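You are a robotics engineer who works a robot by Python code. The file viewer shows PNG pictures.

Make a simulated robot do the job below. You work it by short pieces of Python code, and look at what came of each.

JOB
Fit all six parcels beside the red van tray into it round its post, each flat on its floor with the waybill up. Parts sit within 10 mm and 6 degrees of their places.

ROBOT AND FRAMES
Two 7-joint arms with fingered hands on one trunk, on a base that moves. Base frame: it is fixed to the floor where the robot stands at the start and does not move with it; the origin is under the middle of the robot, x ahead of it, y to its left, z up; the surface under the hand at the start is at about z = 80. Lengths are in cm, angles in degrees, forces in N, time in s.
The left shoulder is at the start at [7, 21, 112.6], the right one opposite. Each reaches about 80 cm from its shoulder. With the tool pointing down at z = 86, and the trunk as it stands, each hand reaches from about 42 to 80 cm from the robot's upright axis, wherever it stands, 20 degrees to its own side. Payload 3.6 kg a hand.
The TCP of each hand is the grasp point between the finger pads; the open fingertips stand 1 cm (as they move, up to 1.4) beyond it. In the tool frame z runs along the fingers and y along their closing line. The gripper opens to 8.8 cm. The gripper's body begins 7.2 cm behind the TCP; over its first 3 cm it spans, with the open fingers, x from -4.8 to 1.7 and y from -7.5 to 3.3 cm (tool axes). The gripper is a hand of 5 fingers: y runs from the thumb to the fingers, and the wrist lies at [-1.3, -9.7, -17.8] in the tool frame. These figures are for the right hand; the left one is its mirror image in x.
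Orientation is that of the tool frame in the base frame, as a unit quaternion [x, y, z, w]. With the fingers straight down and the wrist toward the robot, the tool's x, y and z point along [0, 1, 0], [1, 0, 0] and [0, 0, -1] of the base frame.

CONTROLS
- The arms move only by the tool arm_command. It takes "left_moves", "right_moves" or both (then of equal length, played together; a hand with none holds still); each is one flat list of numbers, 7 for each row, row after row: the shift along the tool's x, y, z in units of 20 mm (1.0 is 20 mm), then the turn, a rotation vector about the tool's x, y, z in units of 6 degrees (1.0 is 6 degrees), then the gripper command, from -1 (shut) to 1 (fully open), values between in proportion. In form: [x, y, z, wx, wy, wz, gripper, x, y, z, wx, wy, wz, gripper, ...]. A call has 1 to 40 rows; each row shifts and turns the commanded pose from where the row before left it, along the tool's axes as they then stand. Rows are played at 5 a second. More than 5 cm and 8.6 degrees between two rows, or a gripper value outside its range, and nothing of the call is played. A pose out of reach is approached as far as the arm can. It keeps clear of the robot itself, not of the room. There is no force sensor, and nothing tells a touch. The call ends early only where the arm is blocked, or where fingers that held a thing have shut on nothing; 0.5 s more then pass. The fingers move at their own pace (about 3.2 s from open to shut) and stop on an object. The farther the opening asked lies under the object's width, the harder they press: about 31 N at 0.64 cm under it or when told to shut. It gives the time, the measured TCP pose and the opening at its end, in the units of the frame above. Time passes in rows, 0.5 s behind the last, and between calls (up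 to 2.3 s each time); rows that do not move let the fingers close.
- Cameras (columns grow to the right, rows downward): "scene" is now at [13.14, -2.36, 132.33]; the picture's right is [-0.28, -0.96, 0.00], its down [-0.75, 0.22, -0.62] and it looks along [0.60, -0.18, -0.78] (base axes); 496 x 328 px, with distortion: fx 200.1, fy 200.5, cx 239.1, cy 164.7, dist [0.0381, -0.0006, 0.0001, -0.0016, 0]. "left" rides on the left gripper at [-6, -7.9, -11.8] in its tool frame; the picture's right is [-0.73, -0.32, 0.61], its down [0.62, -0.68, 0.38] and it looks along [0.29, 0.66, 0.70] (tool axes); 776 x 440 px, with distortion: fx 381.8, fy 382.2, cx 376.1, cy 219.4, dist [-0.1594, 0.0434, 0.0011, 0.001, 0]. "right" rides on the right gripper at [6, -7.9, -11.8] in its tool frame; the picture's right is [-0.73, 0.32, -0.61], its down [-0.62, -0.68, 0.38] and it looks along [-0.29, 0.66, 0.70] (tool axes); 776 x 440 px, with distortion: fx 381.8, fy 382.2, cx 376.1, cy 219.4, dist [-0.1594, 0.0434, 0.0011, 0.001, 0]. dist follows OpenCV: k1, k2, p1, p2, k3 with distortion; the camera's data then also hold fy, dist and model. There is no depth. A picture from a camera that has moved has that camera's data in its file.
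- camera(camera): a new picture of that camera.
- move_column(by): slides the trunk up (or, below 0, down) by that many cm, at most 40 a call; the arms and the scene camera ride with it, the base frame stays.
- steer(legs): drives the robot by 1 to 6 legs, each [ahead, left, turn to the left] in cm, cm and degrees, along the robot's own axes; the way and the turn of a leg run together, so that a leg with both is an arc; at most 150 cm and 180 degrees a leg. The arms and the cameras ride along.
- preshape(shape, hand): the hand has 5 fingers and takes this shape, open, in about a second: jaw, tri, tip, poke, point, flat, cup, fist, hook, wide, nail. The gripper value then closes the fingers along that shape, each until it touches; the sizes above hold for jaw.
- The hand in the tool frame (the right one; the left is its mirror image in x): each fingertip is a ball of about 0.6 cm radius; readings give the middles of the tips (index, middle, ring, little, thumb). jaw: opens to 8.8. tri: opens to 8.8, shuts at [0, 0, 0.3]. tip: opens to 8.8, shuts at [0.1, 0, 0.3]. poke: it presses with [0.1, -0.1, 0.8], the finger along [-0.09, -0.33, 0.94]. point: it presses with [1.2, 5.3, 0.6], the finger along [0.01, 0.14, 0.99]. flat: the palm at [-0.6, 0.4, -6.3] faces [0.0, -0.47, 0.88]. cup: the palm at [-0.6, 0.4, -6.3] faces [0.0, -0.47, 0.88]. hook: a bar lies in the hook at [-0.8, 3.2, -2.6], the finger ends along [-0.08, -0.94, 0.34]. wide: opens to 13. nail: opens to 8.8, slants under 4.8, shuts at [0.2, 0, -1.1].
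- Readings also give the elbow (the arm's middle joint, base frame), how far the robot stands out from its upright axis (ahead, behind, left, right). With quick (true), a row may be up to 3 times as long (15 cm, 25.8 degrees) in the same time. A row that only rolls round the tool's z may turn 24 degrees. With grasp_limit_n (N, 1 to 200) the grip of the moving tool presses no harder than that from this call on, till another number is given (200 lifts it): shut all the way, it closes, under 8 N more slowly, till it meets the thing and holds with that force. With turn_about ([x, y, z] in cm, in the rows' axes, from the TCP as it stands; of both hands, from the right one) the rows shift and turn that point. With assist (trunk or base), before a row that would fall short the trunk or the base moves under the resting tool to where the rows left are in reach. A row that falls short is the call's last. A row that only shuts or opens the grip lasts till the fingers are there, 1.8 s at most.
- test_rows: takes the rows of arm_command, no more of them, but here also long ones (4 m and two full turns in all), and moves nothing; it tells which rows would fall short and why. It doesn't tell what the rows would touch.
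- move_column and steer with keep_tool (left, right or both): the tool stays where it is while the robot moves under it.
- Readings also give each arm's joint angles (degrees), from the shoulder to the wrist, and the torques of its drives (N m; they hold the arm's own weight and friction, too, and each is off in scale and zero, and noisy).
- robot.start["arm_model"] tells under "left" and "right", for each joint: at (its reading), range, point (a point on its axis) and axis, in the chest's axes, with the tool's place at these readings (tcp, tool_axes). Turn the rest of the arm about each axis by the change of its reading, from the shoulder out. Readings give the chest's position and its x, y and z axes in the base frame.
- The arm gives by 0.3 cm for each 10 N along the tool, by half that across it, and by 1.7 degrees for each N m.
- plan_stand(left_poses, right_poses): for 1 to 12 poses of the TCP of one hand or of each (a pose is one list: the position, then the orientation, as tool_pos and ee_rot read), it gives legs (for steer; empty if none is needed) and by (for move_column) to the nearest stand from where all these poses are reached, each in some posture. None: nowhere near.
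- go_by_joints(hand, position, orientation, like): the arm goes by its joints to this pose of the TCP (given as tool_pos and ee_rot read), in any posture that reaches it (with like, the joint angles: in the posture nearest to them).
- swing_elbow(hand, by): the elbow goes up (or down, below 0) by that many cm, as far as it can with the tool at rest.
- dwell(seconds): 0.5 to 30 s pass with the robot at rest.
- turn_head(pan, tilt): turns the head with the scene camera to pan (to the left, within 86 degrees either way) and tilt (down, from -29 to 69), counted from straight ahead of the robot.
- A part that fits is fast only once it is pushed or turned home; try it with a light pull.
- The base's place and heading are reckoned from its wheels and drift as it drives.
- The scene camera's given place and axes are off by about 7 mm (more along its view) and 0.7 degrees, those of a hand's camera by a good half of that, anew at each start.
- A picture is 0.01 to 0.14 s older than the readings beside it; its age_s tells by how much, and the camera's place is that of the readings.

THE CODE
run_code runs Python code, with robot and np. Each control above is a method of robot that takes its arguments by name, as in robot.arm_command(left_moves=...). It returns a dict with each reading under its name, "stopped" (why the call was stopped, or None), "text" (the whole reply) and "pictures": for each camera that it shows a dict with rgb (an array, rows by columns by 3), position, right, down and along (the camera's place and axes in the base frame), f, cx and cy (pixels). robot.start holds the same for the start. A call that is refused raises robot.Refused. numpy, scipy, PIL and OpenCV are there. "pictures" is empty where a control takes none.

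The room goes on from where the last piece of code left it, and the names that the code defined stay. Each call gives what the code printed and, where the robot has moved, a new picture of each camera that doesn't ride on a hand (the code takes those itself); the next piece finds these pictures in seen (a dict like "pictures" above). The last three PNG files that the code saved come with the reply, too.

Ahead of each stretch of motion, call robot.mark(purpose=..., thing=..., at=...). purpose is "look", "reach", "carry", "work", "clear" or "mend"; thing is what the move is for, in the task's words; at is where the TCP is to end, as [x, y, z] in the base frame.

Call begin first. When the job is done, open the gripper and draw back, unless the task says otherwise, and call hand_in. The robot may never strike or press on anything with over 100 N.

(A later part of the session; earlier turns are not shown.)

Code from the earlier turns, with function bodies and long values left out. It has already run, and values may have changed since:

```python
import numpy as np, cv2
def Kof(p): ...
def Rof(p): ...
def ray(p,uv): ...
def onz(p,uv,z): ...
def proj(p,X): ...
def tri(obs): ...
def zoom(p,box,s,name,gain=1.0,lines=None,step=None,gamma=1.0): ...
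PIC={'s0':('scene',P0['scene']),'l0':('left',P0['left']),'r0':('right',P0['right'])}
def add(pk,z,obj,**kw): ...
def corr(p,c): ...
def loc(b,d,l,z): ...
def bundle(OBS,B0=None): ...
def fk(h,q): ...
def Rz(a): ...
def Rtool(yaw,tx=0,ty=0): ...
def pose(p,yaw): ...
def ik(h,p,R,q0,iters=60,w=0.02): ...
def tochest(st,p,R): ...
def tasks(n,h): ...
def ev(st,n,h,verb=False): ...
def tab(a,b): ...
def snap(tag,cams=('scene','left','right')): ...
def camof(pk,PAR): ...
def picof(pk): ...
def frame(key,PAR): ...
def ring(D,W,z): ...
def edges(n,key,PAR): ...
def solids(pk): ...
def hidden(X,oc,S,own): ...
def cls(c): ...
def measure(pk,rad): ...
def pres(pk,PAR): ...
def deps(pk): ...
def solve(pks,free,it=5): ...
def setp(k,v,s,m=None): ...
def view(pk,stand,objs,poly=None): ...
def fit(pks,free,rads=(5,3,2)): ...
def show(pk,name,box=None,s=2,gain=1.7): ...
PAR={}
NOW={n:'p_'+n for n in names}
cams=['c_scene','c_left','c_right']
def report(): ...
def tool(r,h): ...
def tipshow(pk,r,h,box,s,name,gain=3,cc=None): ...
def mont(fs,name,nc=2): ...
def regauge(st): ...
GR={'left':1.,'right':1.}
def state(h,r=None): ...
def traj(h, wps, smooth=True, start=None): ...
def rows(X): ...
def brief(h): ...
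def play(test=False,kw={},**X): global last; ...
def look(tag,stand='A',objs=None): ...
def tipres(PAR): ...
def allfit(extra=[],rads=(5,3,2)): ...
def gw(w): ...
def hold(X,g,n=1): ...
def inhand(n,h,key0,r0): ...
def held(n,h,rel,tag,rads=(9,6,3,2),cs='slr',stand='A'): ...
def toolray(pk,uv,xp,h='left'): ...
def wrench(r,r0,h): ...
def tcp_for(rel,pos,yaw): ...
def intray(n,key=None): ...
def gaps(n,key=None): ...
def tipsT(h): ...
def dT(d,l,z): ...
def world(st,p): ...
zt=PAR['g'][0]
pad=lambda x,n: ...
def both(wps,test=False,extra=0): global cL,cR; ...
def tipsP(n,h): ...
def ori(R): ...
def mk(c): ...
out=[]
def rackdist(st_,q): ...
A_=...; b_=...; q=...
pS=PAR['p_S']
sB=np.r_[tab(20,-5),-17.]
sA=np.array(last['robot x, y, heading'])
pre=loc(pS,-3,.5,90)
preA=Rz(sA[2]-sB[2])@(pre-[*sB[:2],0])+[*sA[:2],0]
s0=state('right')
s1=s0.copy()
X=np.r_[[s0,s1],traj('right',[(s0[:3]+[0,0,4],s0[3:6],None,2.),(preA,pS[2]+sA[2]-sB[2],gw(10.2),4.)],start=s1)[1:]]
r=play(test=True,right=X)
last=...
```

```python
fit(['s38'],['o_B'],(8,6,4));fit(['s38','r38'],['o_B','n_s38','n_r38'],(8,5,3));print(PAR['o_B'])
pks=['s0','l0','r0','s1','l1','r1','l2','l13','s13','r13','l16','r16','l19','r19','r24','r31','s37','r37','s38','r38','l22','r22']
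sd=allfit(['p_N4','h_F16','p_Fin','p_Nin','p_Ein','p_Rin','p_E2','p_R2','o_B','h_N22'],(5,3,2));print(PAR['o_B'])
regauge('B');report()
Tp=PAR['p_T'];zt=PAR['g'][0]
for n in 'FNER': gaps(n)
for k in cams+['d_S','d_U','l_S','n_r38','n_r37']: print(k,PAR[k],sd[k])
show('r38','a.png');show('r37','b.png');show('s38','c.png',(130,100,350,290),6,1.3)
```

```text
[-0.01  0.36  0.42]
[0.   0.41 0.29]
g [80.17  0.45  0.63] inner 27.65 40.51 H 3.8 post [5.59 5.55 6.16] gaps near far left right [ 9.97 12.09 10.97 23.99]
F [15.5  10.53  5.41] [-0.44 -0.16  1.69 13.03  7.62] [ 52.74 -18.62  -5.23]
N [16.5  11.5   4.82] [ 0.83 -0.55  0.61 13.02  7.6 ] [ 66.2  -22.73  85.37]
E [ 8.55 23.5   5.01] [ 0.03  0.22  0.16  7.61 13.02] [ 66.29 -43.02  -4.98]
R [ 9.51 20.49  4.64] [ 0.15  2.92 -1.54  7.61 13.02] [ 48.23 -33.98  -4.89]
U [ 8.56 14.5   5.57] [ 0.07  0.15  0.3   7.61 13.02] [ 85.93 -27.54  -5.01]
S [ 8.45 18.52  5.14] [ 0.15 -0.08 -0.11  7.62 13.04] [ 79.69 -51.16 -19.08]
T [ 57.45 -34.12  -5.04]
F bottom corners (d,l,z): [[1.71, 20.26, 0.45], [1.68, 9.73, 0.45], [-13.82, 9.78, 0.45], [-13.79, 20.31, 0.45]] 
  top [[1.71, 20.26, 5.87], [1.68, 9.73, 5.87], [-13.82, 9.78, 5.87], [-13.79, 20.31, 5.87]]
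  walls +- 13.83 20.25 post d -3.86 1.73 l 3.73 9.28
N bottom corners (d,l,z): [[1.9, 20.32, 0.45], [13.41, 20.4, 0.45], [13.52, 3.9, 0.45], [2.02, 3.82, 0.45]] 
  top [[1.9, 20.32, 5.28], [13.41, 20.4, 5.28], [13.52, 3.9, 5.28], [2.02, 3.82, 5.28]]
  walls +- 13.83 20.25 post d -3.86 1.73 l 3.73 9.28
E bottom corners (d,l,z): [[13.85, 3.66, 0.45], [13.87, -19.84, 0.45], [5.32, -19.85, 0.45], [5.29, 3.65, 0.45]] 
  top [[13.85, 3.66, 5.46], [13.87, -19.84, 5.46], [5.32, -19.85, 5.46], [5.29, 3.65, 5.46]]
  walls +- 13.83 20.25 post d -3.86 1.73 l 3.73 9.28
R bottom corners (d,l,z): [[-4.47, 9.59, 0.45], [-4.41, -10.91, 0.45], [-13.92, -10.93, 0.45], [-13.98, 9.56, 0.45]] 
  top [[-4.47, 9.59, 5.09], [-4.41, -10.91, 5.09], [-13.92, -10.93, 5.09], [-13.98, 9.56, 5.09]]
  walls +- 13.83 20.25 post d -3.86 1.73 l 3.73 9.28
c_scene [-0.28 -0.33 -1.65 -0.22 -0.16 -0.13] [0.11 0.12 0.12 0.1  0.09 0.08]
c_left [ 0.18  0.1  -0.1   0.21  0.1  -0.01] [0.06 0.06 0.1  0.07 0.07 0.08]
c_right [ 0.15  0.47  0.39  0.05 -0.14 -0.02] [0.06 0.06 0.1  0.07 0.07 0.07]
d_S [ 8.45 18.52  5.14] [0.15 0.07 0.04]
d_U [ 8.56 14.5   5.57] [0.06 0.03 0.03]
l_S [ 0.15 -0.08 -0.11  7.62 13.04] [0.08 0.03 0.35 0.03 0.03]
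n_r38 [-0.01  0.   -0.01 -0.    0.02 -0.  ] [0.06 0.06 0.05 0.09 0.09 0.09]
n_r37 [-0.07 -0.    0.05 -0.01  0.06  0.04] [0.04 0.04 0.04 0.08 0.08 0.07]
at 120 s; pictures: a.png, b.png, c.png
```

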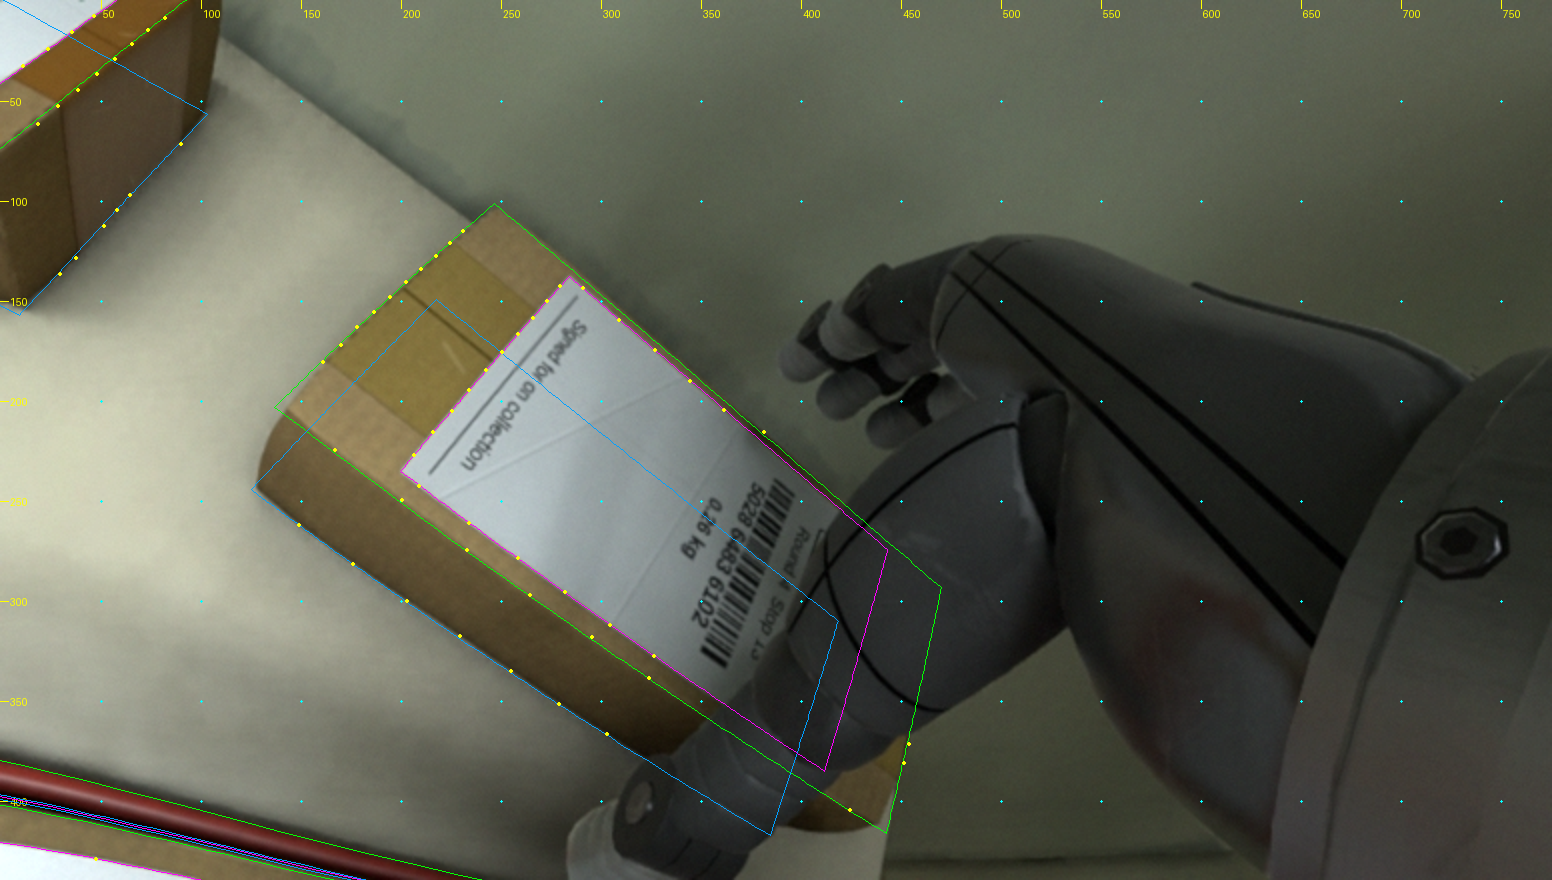

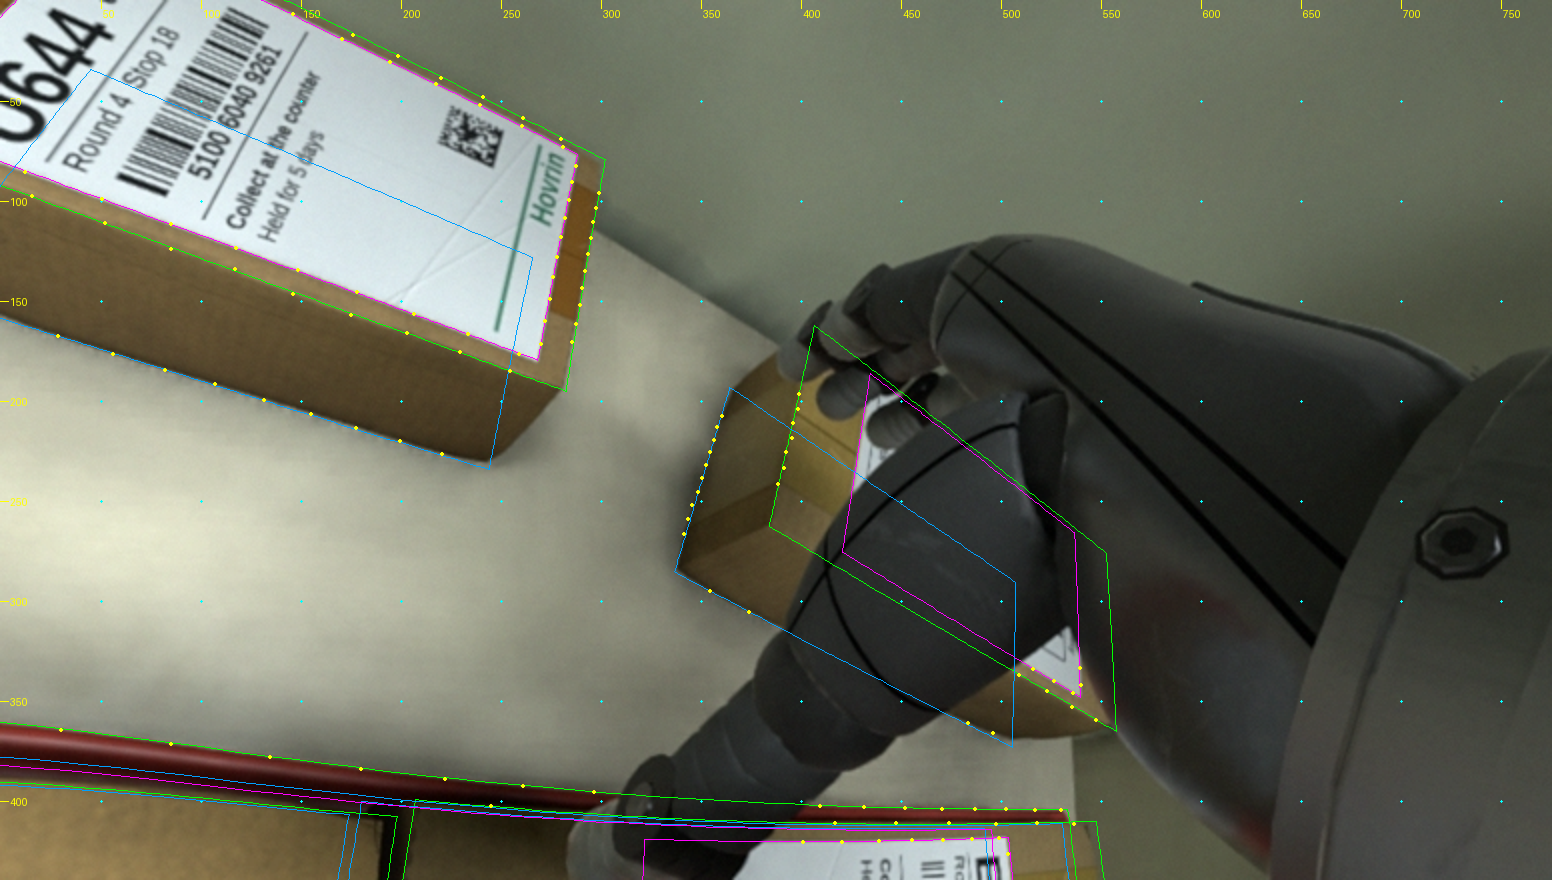

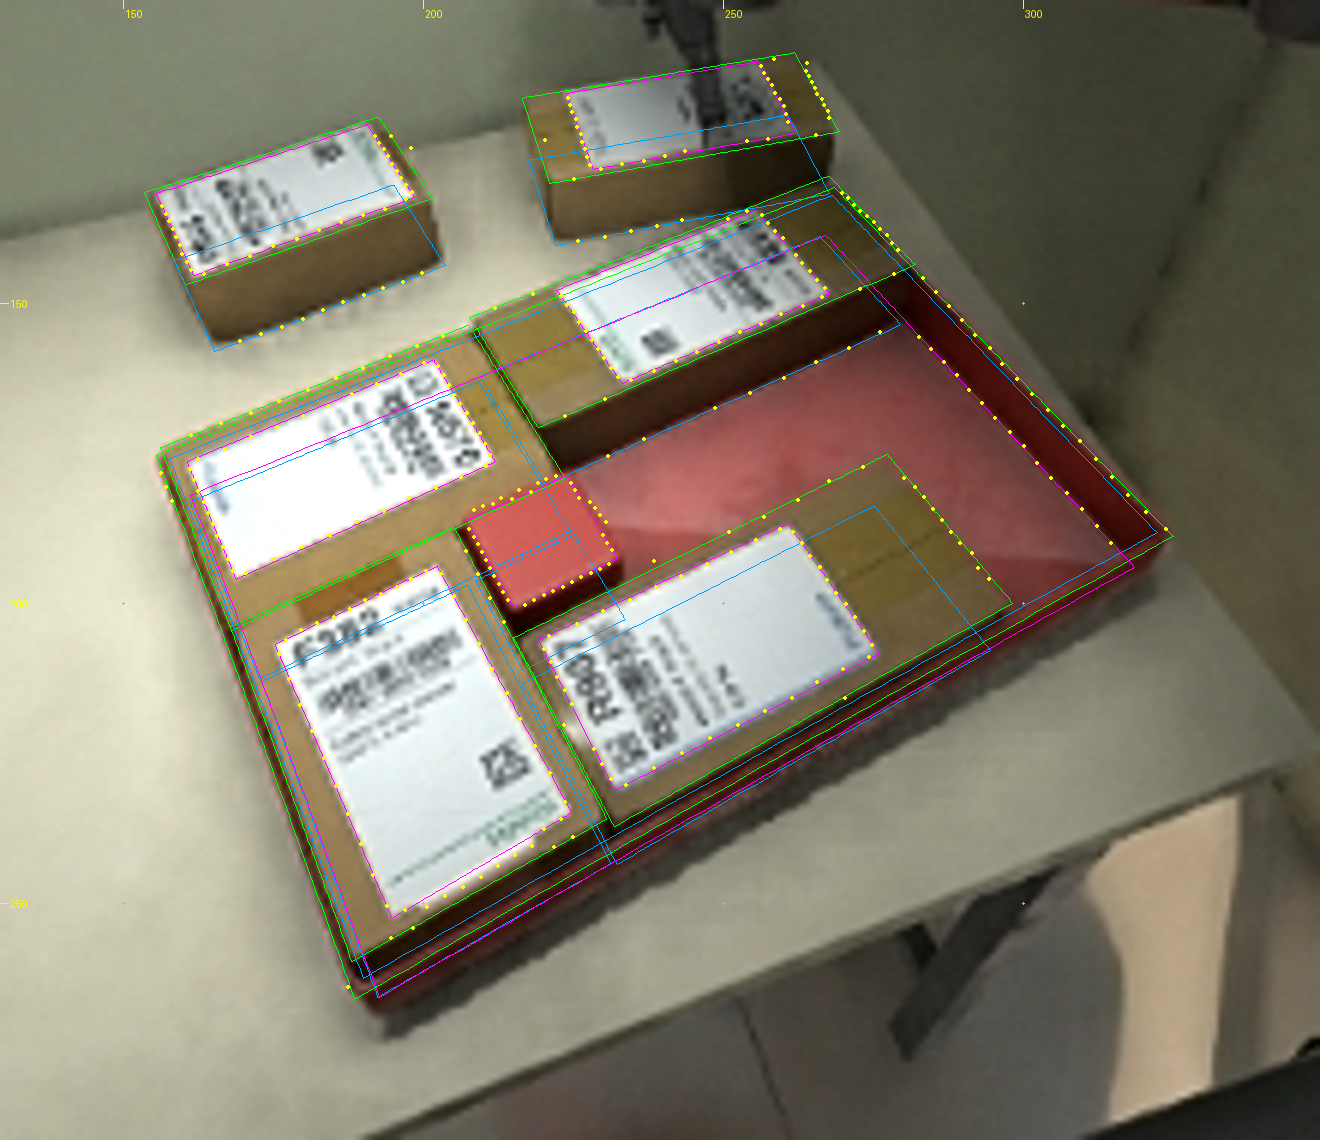

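```python
_look=look;_held=held
pS=PAR['p_S']
X=traj('right',[(loc(pS,0,-1,87.2),pS[2],None,1.9),(loc(pS,0,-1,84.28),pS[2],None,1.3)])
X=hold(X,GR['right'],1);X=hold(X,gw(7.4),6)
play(right=X)
NOW['S']='p_S2';setp('p_S2',PAR['p_S'],[3,3,10]);look('39','B')
sd=fit(['s39','r39'],['p_S2','n_s39','n_r39'],(8,5,3,2));print(PAR['p_S2'],PAR['n_r39'])
rel=inhand('S','right','p_S2',last);print(rel[0],tipsP('S','right'))
show('r39','a.png')
if 7.9<last['right_width']<9 and abs(state('right')[2]-84.55)<.3:
    robot.mark(purpose='carry',thing='parcel L125',at=[float(v) for v in loc(Tp,-3.3,-15.9,85)])
    s0=X[-1].copy()
    X=traj('right',[(s0[:3]+[0,0,2.2],s0[3],None,1.1)],start=s0)
    play(right=X)
    rel=held('S','right',rel,'40',rads=(14,9,6,3,2),cs='sr',stand='B');print(rel[0],tipsP('S','right'))
    show('r40','b.png')
```

```text
aim [ 79.37 -52.1   84.28 -19.08   0.     0.     0.14]
right t 123.7 stopped None [ 79.39 -51.93  84.46 -18.8   -0.16   0.03   0.14] w 8.29 q [88.1, 29.0, -108.9, 58.1, 73.0, -41.6, 44.3] elbow [41.54, -52.19, 110.43]
  tips [[0.51, 5.19, 0.12], [-0.95, 4.78, 0.35], [-2.24, 4.91, 0.06], [-3.62, 4.32, -1.25], [0.07, -4.61, 0.21]] tau [13.84, -0.04, 4.33, -0.98, -0.13, 0.05, -0.03] chest [18.35, -9.61, 112.47]
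[ 79.85 -51.25 -19.36] [-0.07  0.01  0.04  0.02  0.05  0.  ]
[0.8  0.2  4.29] [[4.98, -0.24, -0.96], [4.58, -1.7, -1.19], [4.72, -2.99, -0.9], [4.14, -4.38, 0.41], [-4.82, -0.77, -1.07]]
aim [ 79.37 -52.1   86.48 -19.08   0.     0.     0.14]
right t 125.3 stopped None [ 79.29 -52.05  86.4  -19.12   0.07  -0.09   0.14] w 8.3 q [90.2, 30.0, -108.1, 60.2, 73.4, -44.3, 44.1] elbow [40.97, -52.72, 111.67]
  tips [[0.46, 5.08, 0.23], [-1.05, 4.79, 0.21], [-2.24, 4.91, 0.06], [-3.54, 4.29, -1.35], [0.07, -4.61, 0.21]] tau [18.47, -0.35, 6.31, -1.34, -0.25, 0.56, 0.02] chest [18.5, -9.75, 112.56]
expected [ 79.74 -51.37 -19.68  82.1   -0.12   0.23] 
seen [ 79.72 -51.5  -19.2   82.02  -3.96   0.37] sd [0.09 0.06 0.28 0.07 0.38 0.4 ]
[0.67 0.23 4.38] [[4.83, -0.48, -0.99], [4.54, -1.99, -1.08], [4.66, -3.19, -1.01], [4.04, -4.58, 0.31], [-4.86, -0.88, -1.05]]
at 125 s; pictures: scene, a.png, b.png
```

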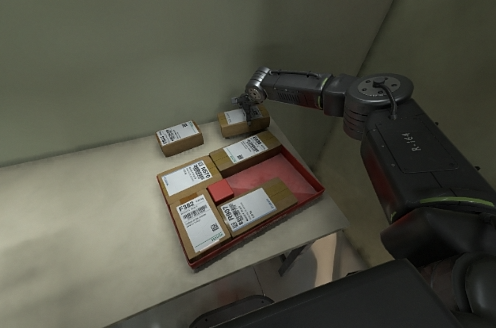

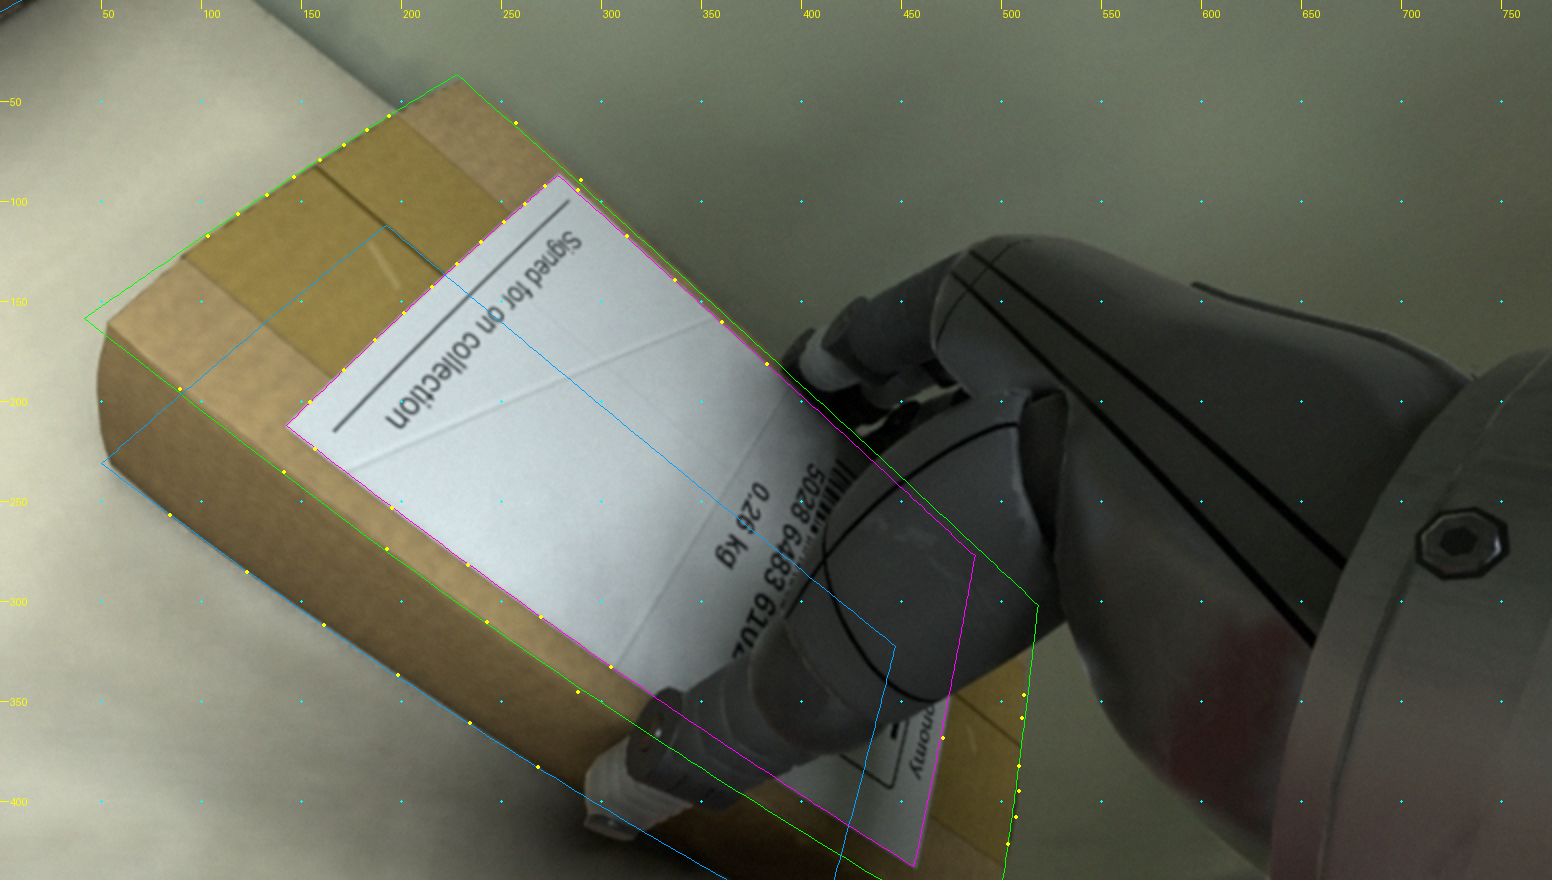

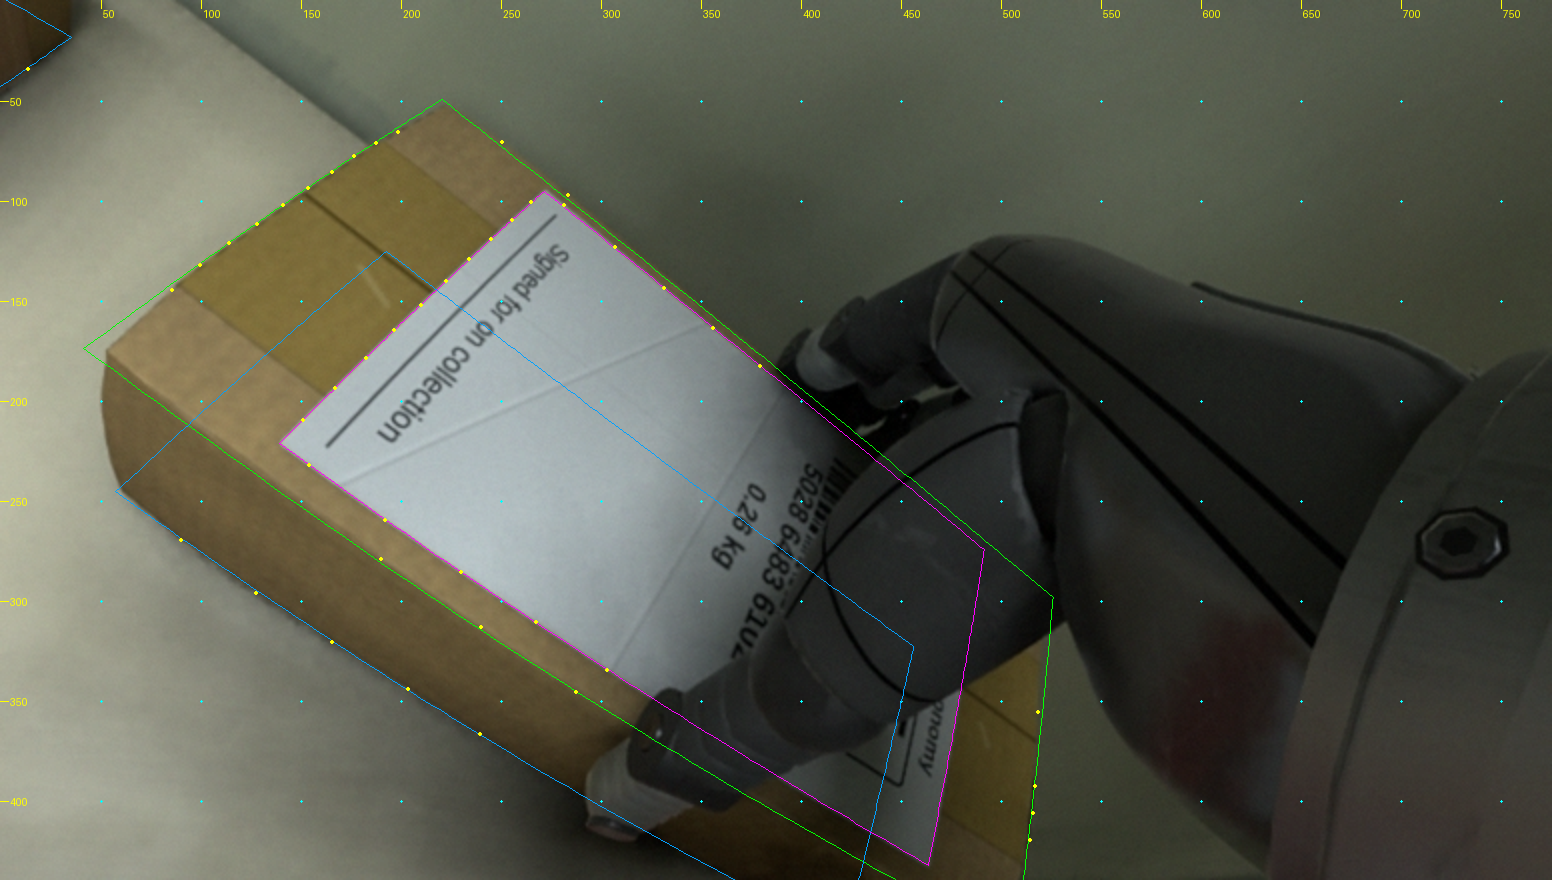

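```python
s0=state('right')
t,o=tcp_for(rel,loc(Tp,-4.35,-15.65,86.6),Tp[2]+90);print(t,o)
X=traj('right',[(s0[:3]+[-1,0,5.2],(s0[3]+4,o[1],o[2]),None,2.2),(t+[1.8,0,.6],o-[4,0,0],None,3.),(t,o,None,1.5)]);X=hold(X,GR['right'],1)
r=play(test=True,right=X)
if 'every row is in reach' in r['text']:
    play(right=X)
    rel=held('S','right',rel,'41',rads=(14,9,6,3,2),cs='sr',stand='B');print(rel[0],tipsP('S','right'),PAR['n_r41'],PAR['n_s41'])
    gaps('S');print(tipsT('right'))
    show('r41','a.png');show('s41','c.png',(130,100,350,290),6,1.3)
```

```text
[ 52.68 -49.66  90.92] [85.03 -0.31  3.87]
19 every row is in reach
right fingertips at the last pose, as now bent (base frame): [[52.6, -44.7, 90.8], [54.0, -45.1, 90.6], [55.4, -45.1, 90.8], [56.7, -45.8, 92.1], [52.3, -54.5, 90.7]]
aim [ 52.68 -49.66  90.92  85.03  -0.31   3.87   0.14]
right t 129.6 stopped None [ 52.73 -49.96  90.94  85.19  -0.42   3.57   0.14] w 8.33 q [90.2, 65.7, -97.1, 93.2, 127.6, -78.3, -80.4] elbow [25.14, -62.09, 111.8]
  tips [[0.53, 4.94, 0.27], [-0.87, 4.81, 0.34], [-2.24, 4.91, 0.06], [-3.69, 4.17, -1.24], [0.07, -4.61, 0.21]] tau [12.0, -0.27, 7.41, -0.15, 0.8, -0.07, 0.03] chest [18.4, -9.86, 112.42]
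expected [ 51.81 -49.62  85.11  86.61  -0.3   -0.12] 
seen [ 51.76 -49.65  84.78  86.67   1.33  -0.27] sd [0.03 0.06 0.23 0.04 0.34 0.33]
[0.72 0.19 4.33] [[4.74, -0.31, -1.08], [4.62, -1.71, -1.21], [4.73, -3.09, -0.98], [3.99, -4.6, 0.26], [-4.81, -0.84, -1.07]] [ 0.08  0.03 -0.03  0.01 -0.05 -0.02] [-0.   -0.    0.03 -0.01 -0.01 -0.01]
S bottom corners (d,l,z): [[-13.54, -11.72, 6.73], [4.97, -11.78, 6.3], [4.94, -20.23, 6.26], [-13.57, -20.17, 6.69]] 
  top [[-13.42, -11.75, 11.88], [5.09, -11.81, 11.45], [5.06, -20.25, 11.41], [-13.45, -20.19, 11.84]]
  walls +- 13.83 20.25 post d -3.86 1.73 l 3.73 9.28
[[-3.88, -11.26, 10.57], [-2.48, -11.38, 10.42], [-1.1, -11.28, 10.61], [0.43, -12.02, 11.81], [-3.38, -20.81, 10.53]]
at 130 s; pictures: scene, a.png, c.png
```

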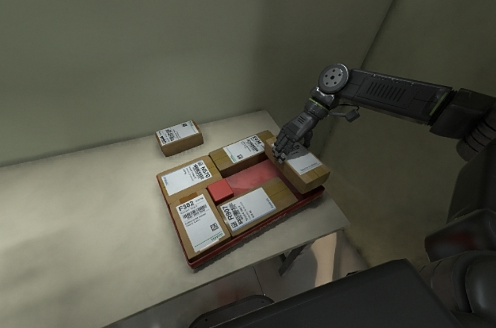

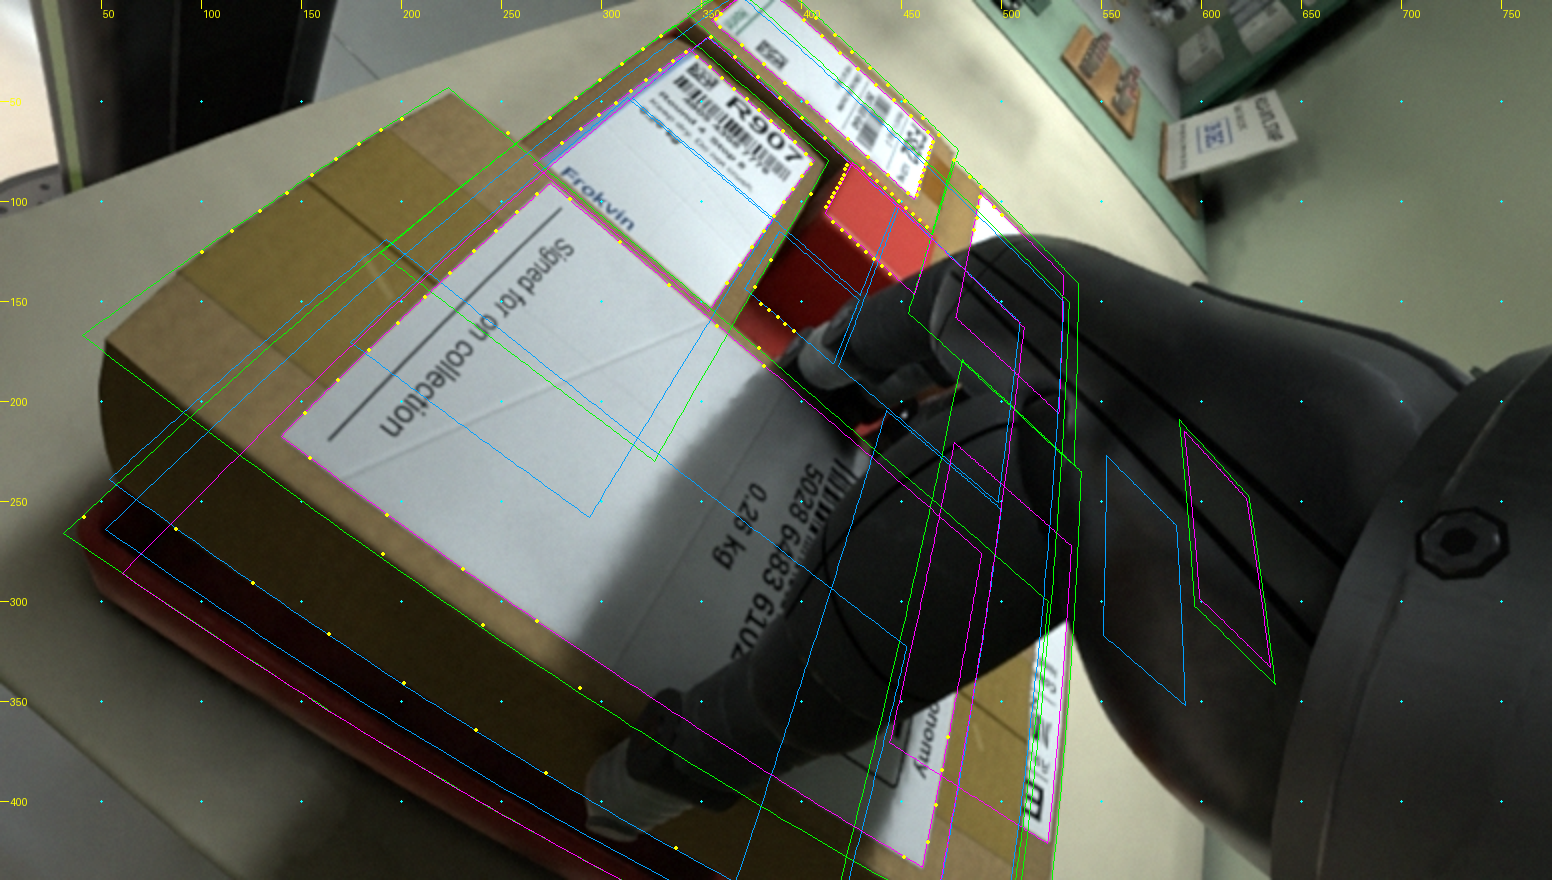

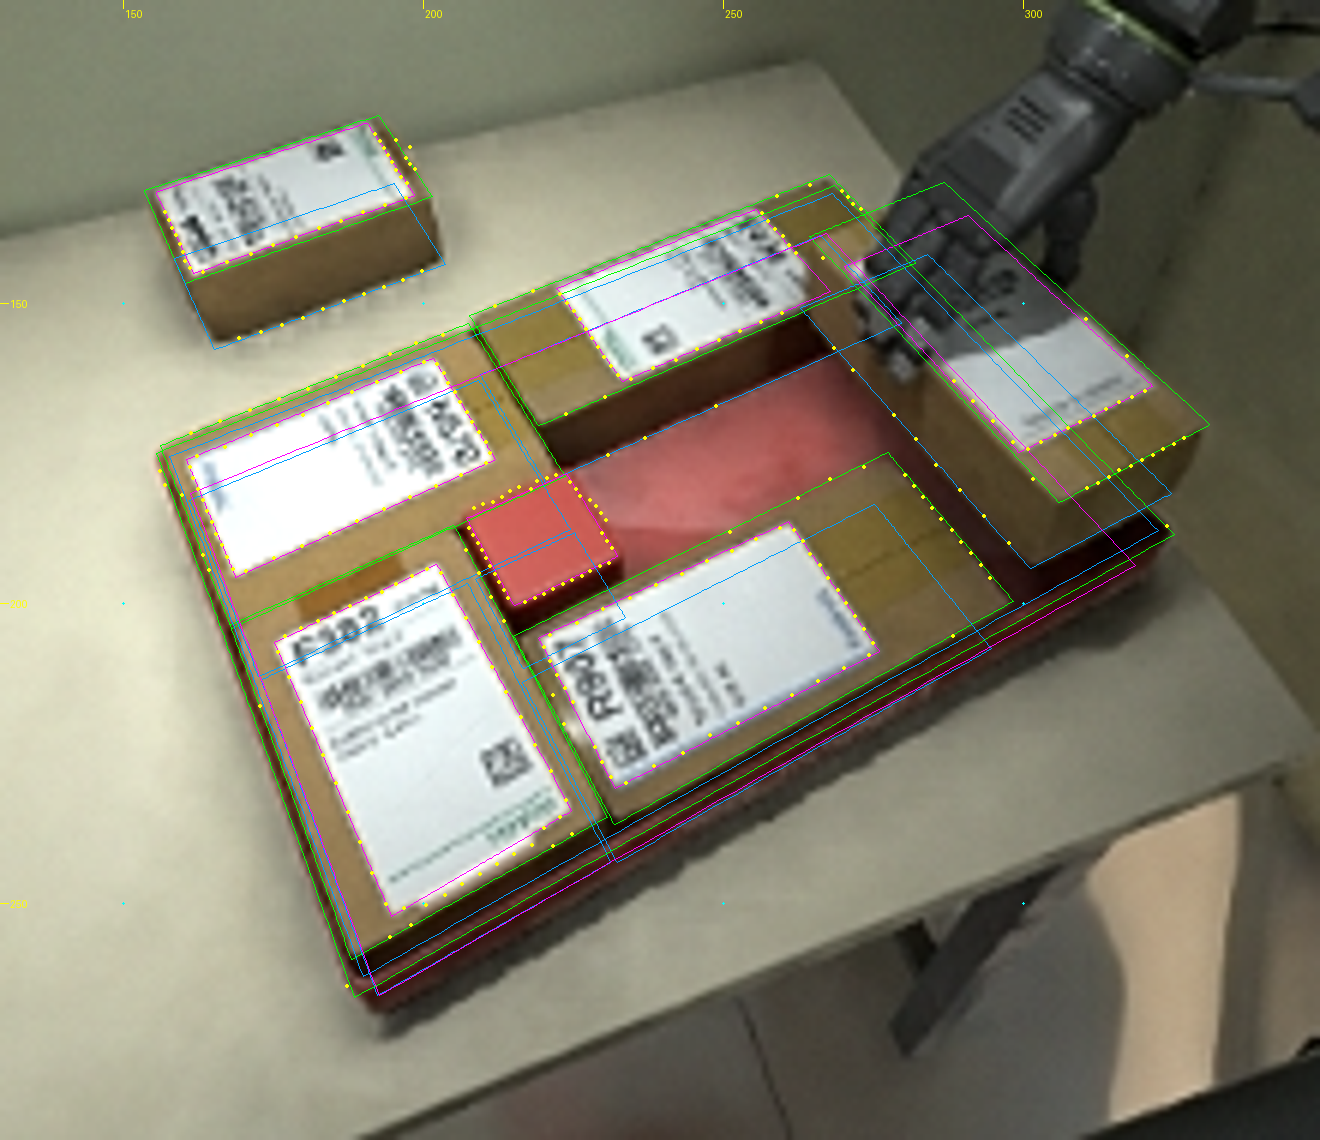

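```python
t,o=tcp_for(rel,loc(Tp,-4.3,-15.65,zt+4.4),Tp[2]+90);print(t,o)
X=traj('right',[(t,o,None,.9)]);X=hold(X,GR['right'],1)
play(right=X)
rel=held('S','right',rel,'42',rads=(9,6,3,2),cs='sr',stand='B');print(rel[0],tipsP('S','right'),PAR['n_r42'],PAR['n_s42'])
gaps('S');print(tipsT('right'))
show('r42','a.png',gain=2.2);show('s42','c.png',(130,100,350,290),6,1.3)
```

```text
[ 52.66 -49.6   88.86] [85.36 -0.15  2.24]
aim [ 52.66 -49.6   88.86  85.36  -0.15   2.24   0.14]
right t 131.1 stopped None [ 52.59 -49.53  88.94  85.19  -0.24   2.53   0.14] w 8.33 q [87.7, 65.9, -97.3, 94.5, 126.0, -74.8, -81.5] elbow [24.86, -62.26, 111.17]
  tips [[0.53, 4.94, 0.27], [-0.87, 4.81, 0.34], [-2.36, 4.84, 0.11], [-3.62, 4.12, -1.35], [0.07, -4.61, 0.21]] tau [11.13, 0.82, 7.35, 0.44, 0.76, -0.01, 0.04] chest [18.4, -9.86, 112.42]
expected [ 51.7  -49.24  84.78  84.65   0.29  -0.09] 
seen [ 51.8  -49.25  84.82  84.58   0.52  -0.02] sd [0.03 0.05 0.23 0.04 0.34 0.33]
[0.62 0.2  4.4 ] [[4.73, -0.2, -1.01], [4.61, -1.6, -1.13], [4.65, -3.1, -0.95], [3.93, -4.41, 0.46], [-4.82, -0.72, -1.0]] [ 0.12  0.06 -0.09 -0.   -0.13 -0.09] [-0.   -0.    0.03 -0.01 -0.01 -0.01]
S bottom corners (d,l,z): [[-13.55, -11.32, 4.5], [4.97, -11.37, 4.33], [4.95, -19.81, 4.33], [-13.57, -19.77, 4.49]] 
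  top [[-13.5, -11.33, 9.64], [5.02, -11.37, 9.47], [5.0, -19.82, 9.47], [-13.52, -19.77, 9.64]]
  walls +- 13.83 20.25 post d -3.86 1.73 l 3.73 9.28
[[-4.05, -10.84, 8.55], [-2.65, -10.97, 8.42], [-1.16, -10.93, 8.58], [0.17, -11.65, 9.98], [-3.55, -20.39, 8.55]]
at 131 s; pictures: scene, a.png, c.png
```

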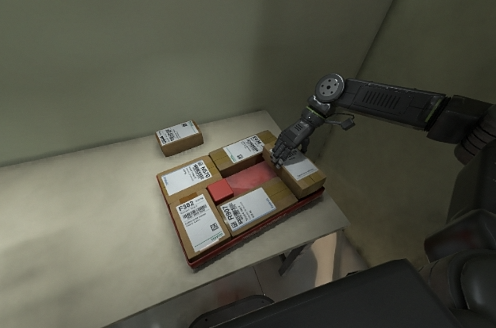

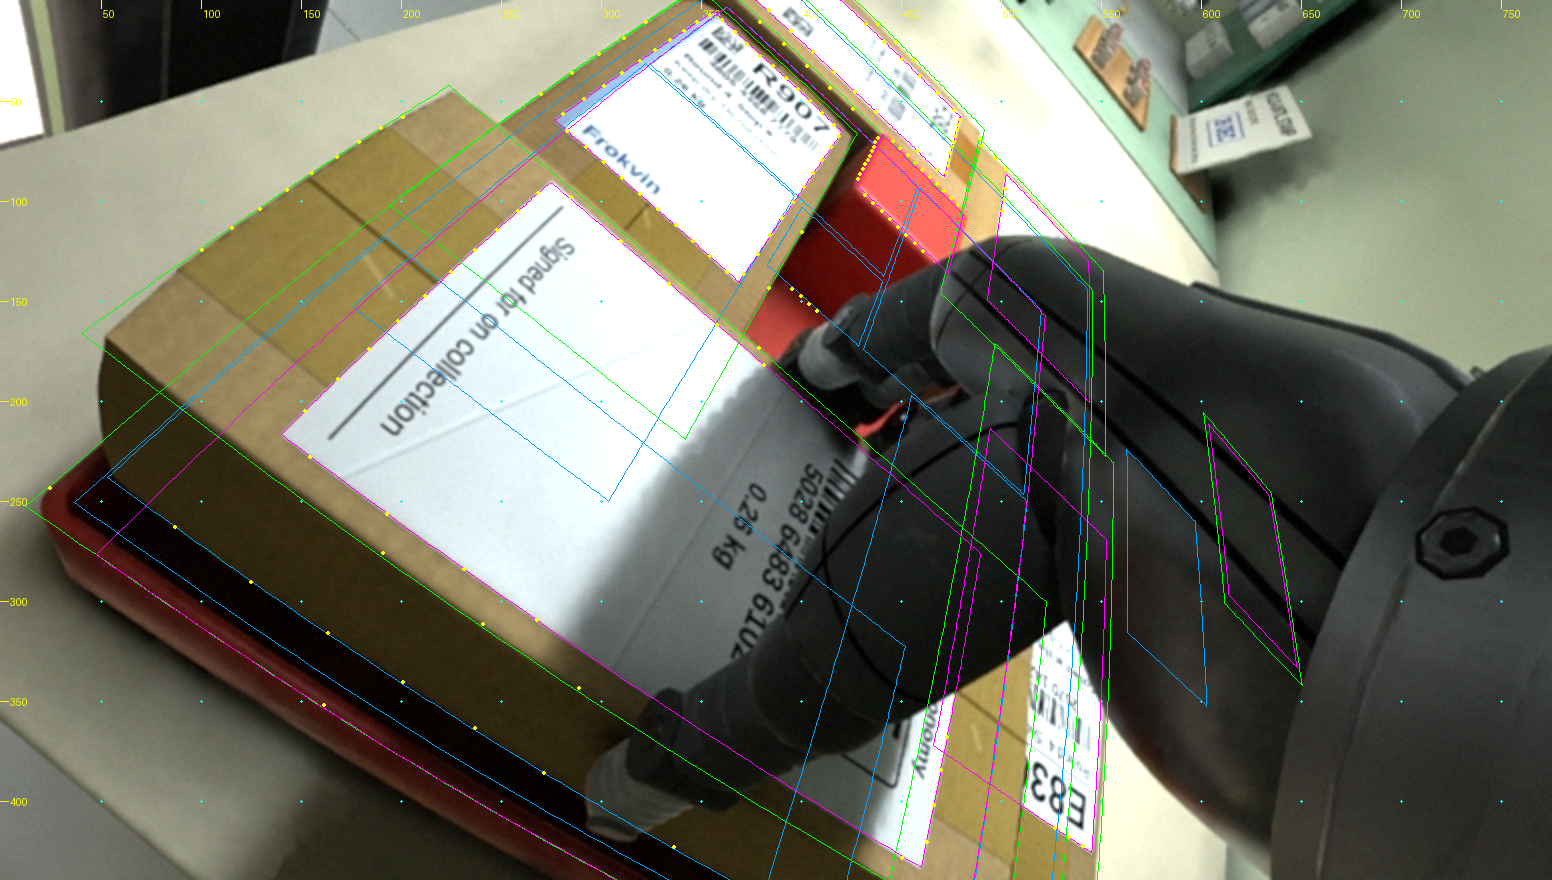

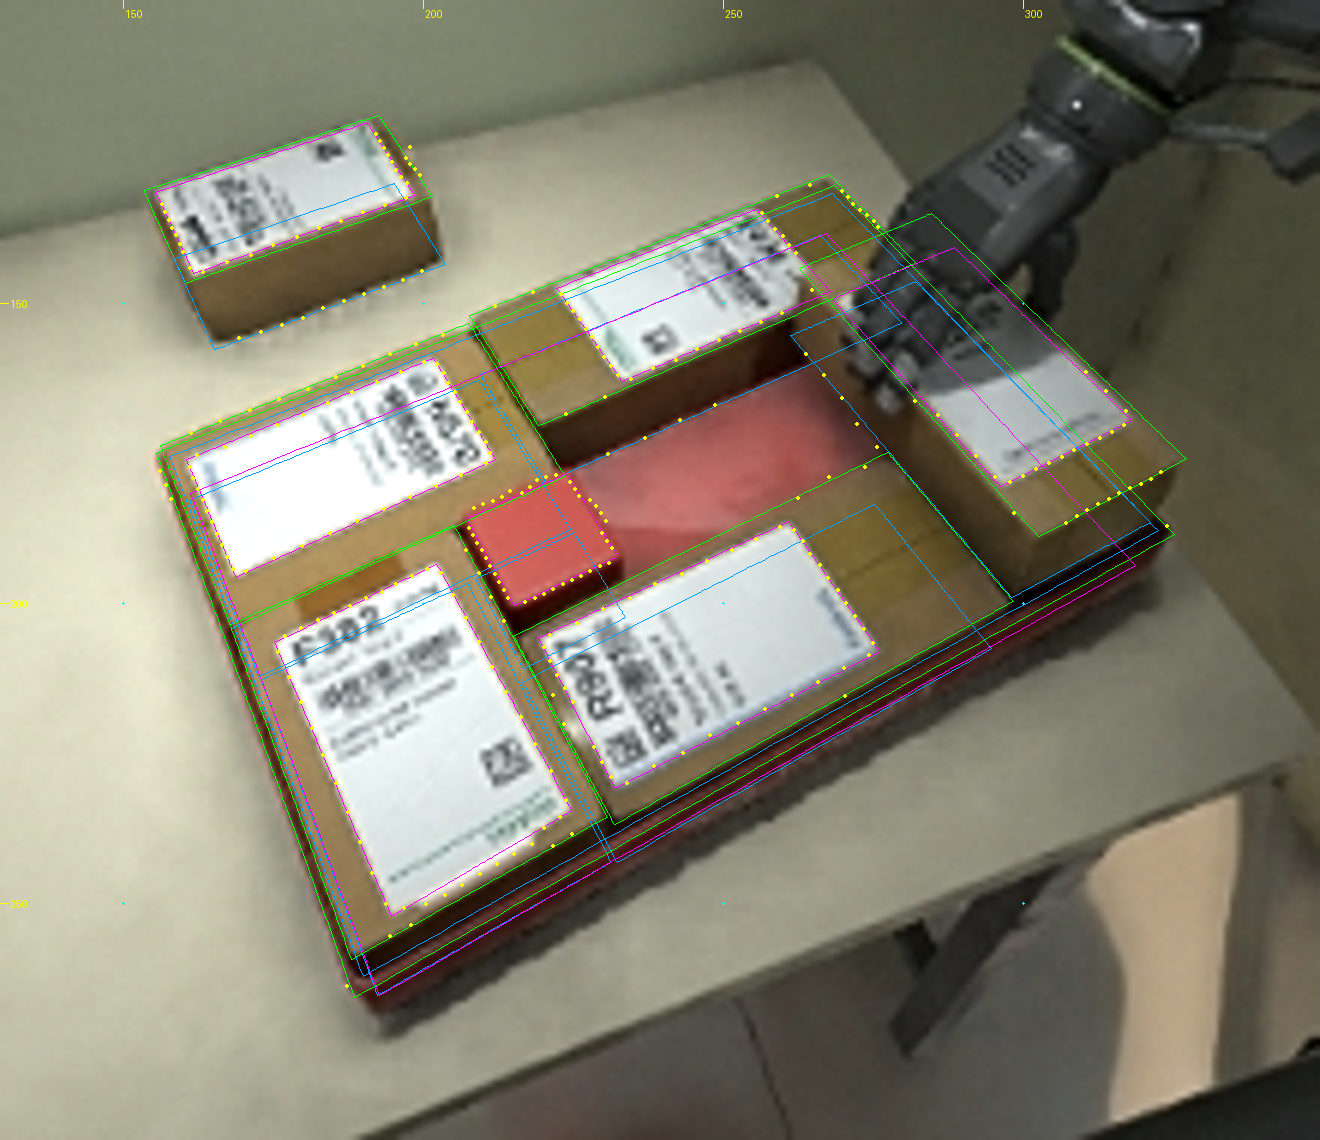

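```python
s0=state('right')
t1,o1=tcp_for(rel,loc(Tp,-4.2,-15.6,zt+2.7),Tp[2]+90);t,o=tcp_for(rel,loc(Tp,-4.08,-16.02,zt+.45),Tp[2]+90)
X=traj('right',[(t1,(s0[3:6]+o)/2,None,.8),(t+[0,0,1],o,None,.8),(t,o,None,.8)]);X=hold(X,GR['right'],1)
play(right=X)
rel=held('S','right',rel,'43',rads=(9,6,3,2),cs='sr',stand='B');print(rel[0],tipsP('S','right'),PAR['n_r43'],PAR['n_s43'])
gaps('S');print(tipsT('right'))
show('r43','a.png',gain=2.2);show('s43','c.png',(130,100,350,290),6,1.3)
```

```text
aim [ 52.73 -49.99  84.99  85.32  -0.22   2.01   0.14]
right t 133.2 stopped None [ 52.75 -49.9   85.02  85.76   0.08   2.06   0.14] w 8.32 q [82.8, 64.4, -97.7, 91.7, 124.8, -71.6, -85.9] elbow [25.45, -61.49, 110.2]
  tips [[0.53, 4.94, 0.27], [-0.87, 4.81, 0.34], [-2.34, 4.88, 0.0], [-3.62, 4.12, -1.35], [0.07, -4.61, 0.21]] tau [10.44, 1.28, 6.83, 0.65, 0.71, -0.07, -0.02] chest [18.39, -9.86, 112.42]
expected [ 51.99 -49.65  85.4   80.65   0.05   0.29] 
seen [ 52.03 -49.74  85.51  80.71  -0.25   0.38] sd [0.03 0.05 0.23 0.03 0.38 0.39]
[0.58 0.11 4.33] [[4.81, -0.19, -1.06], [4.69, -1.58, -1.19], [4.76, -3.07, -0.91], [4.0, -4.4, 0.38], [-4.74, -0.69, -1.07]] [ 0.11  0.1   0.03  0.06 -0.07 -0.01] [-0.   -0.    0.02 -0.01 -0.01 -0.  ]
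S bottom corners (d,l,z): [[-13.33, -11.91, 0.48], [5.19, -11.73, 0.56], [5.27, -20.18, 0.61], [-13.25, -20.36, 0.53]] 
  top [[-13.35, -11.88, 5.62], [5.17, -11.7, 5.7], [5.25, -20.14, 5.76], [-13.27, -20.32, 5.68]]
  walls +- 13.83 20.25 post d -3.86 1.73 l 3.73 9.28
[[-3.91, -11.2, 4.6], [-2.51, -11.32, 4.48], [-1.03, -11.22, 4.76], [0.31, -11.96, 6.07], [-3.31, -20.75, 4.65]]
at 133 s; pictures: scene, a.png, c.png
```

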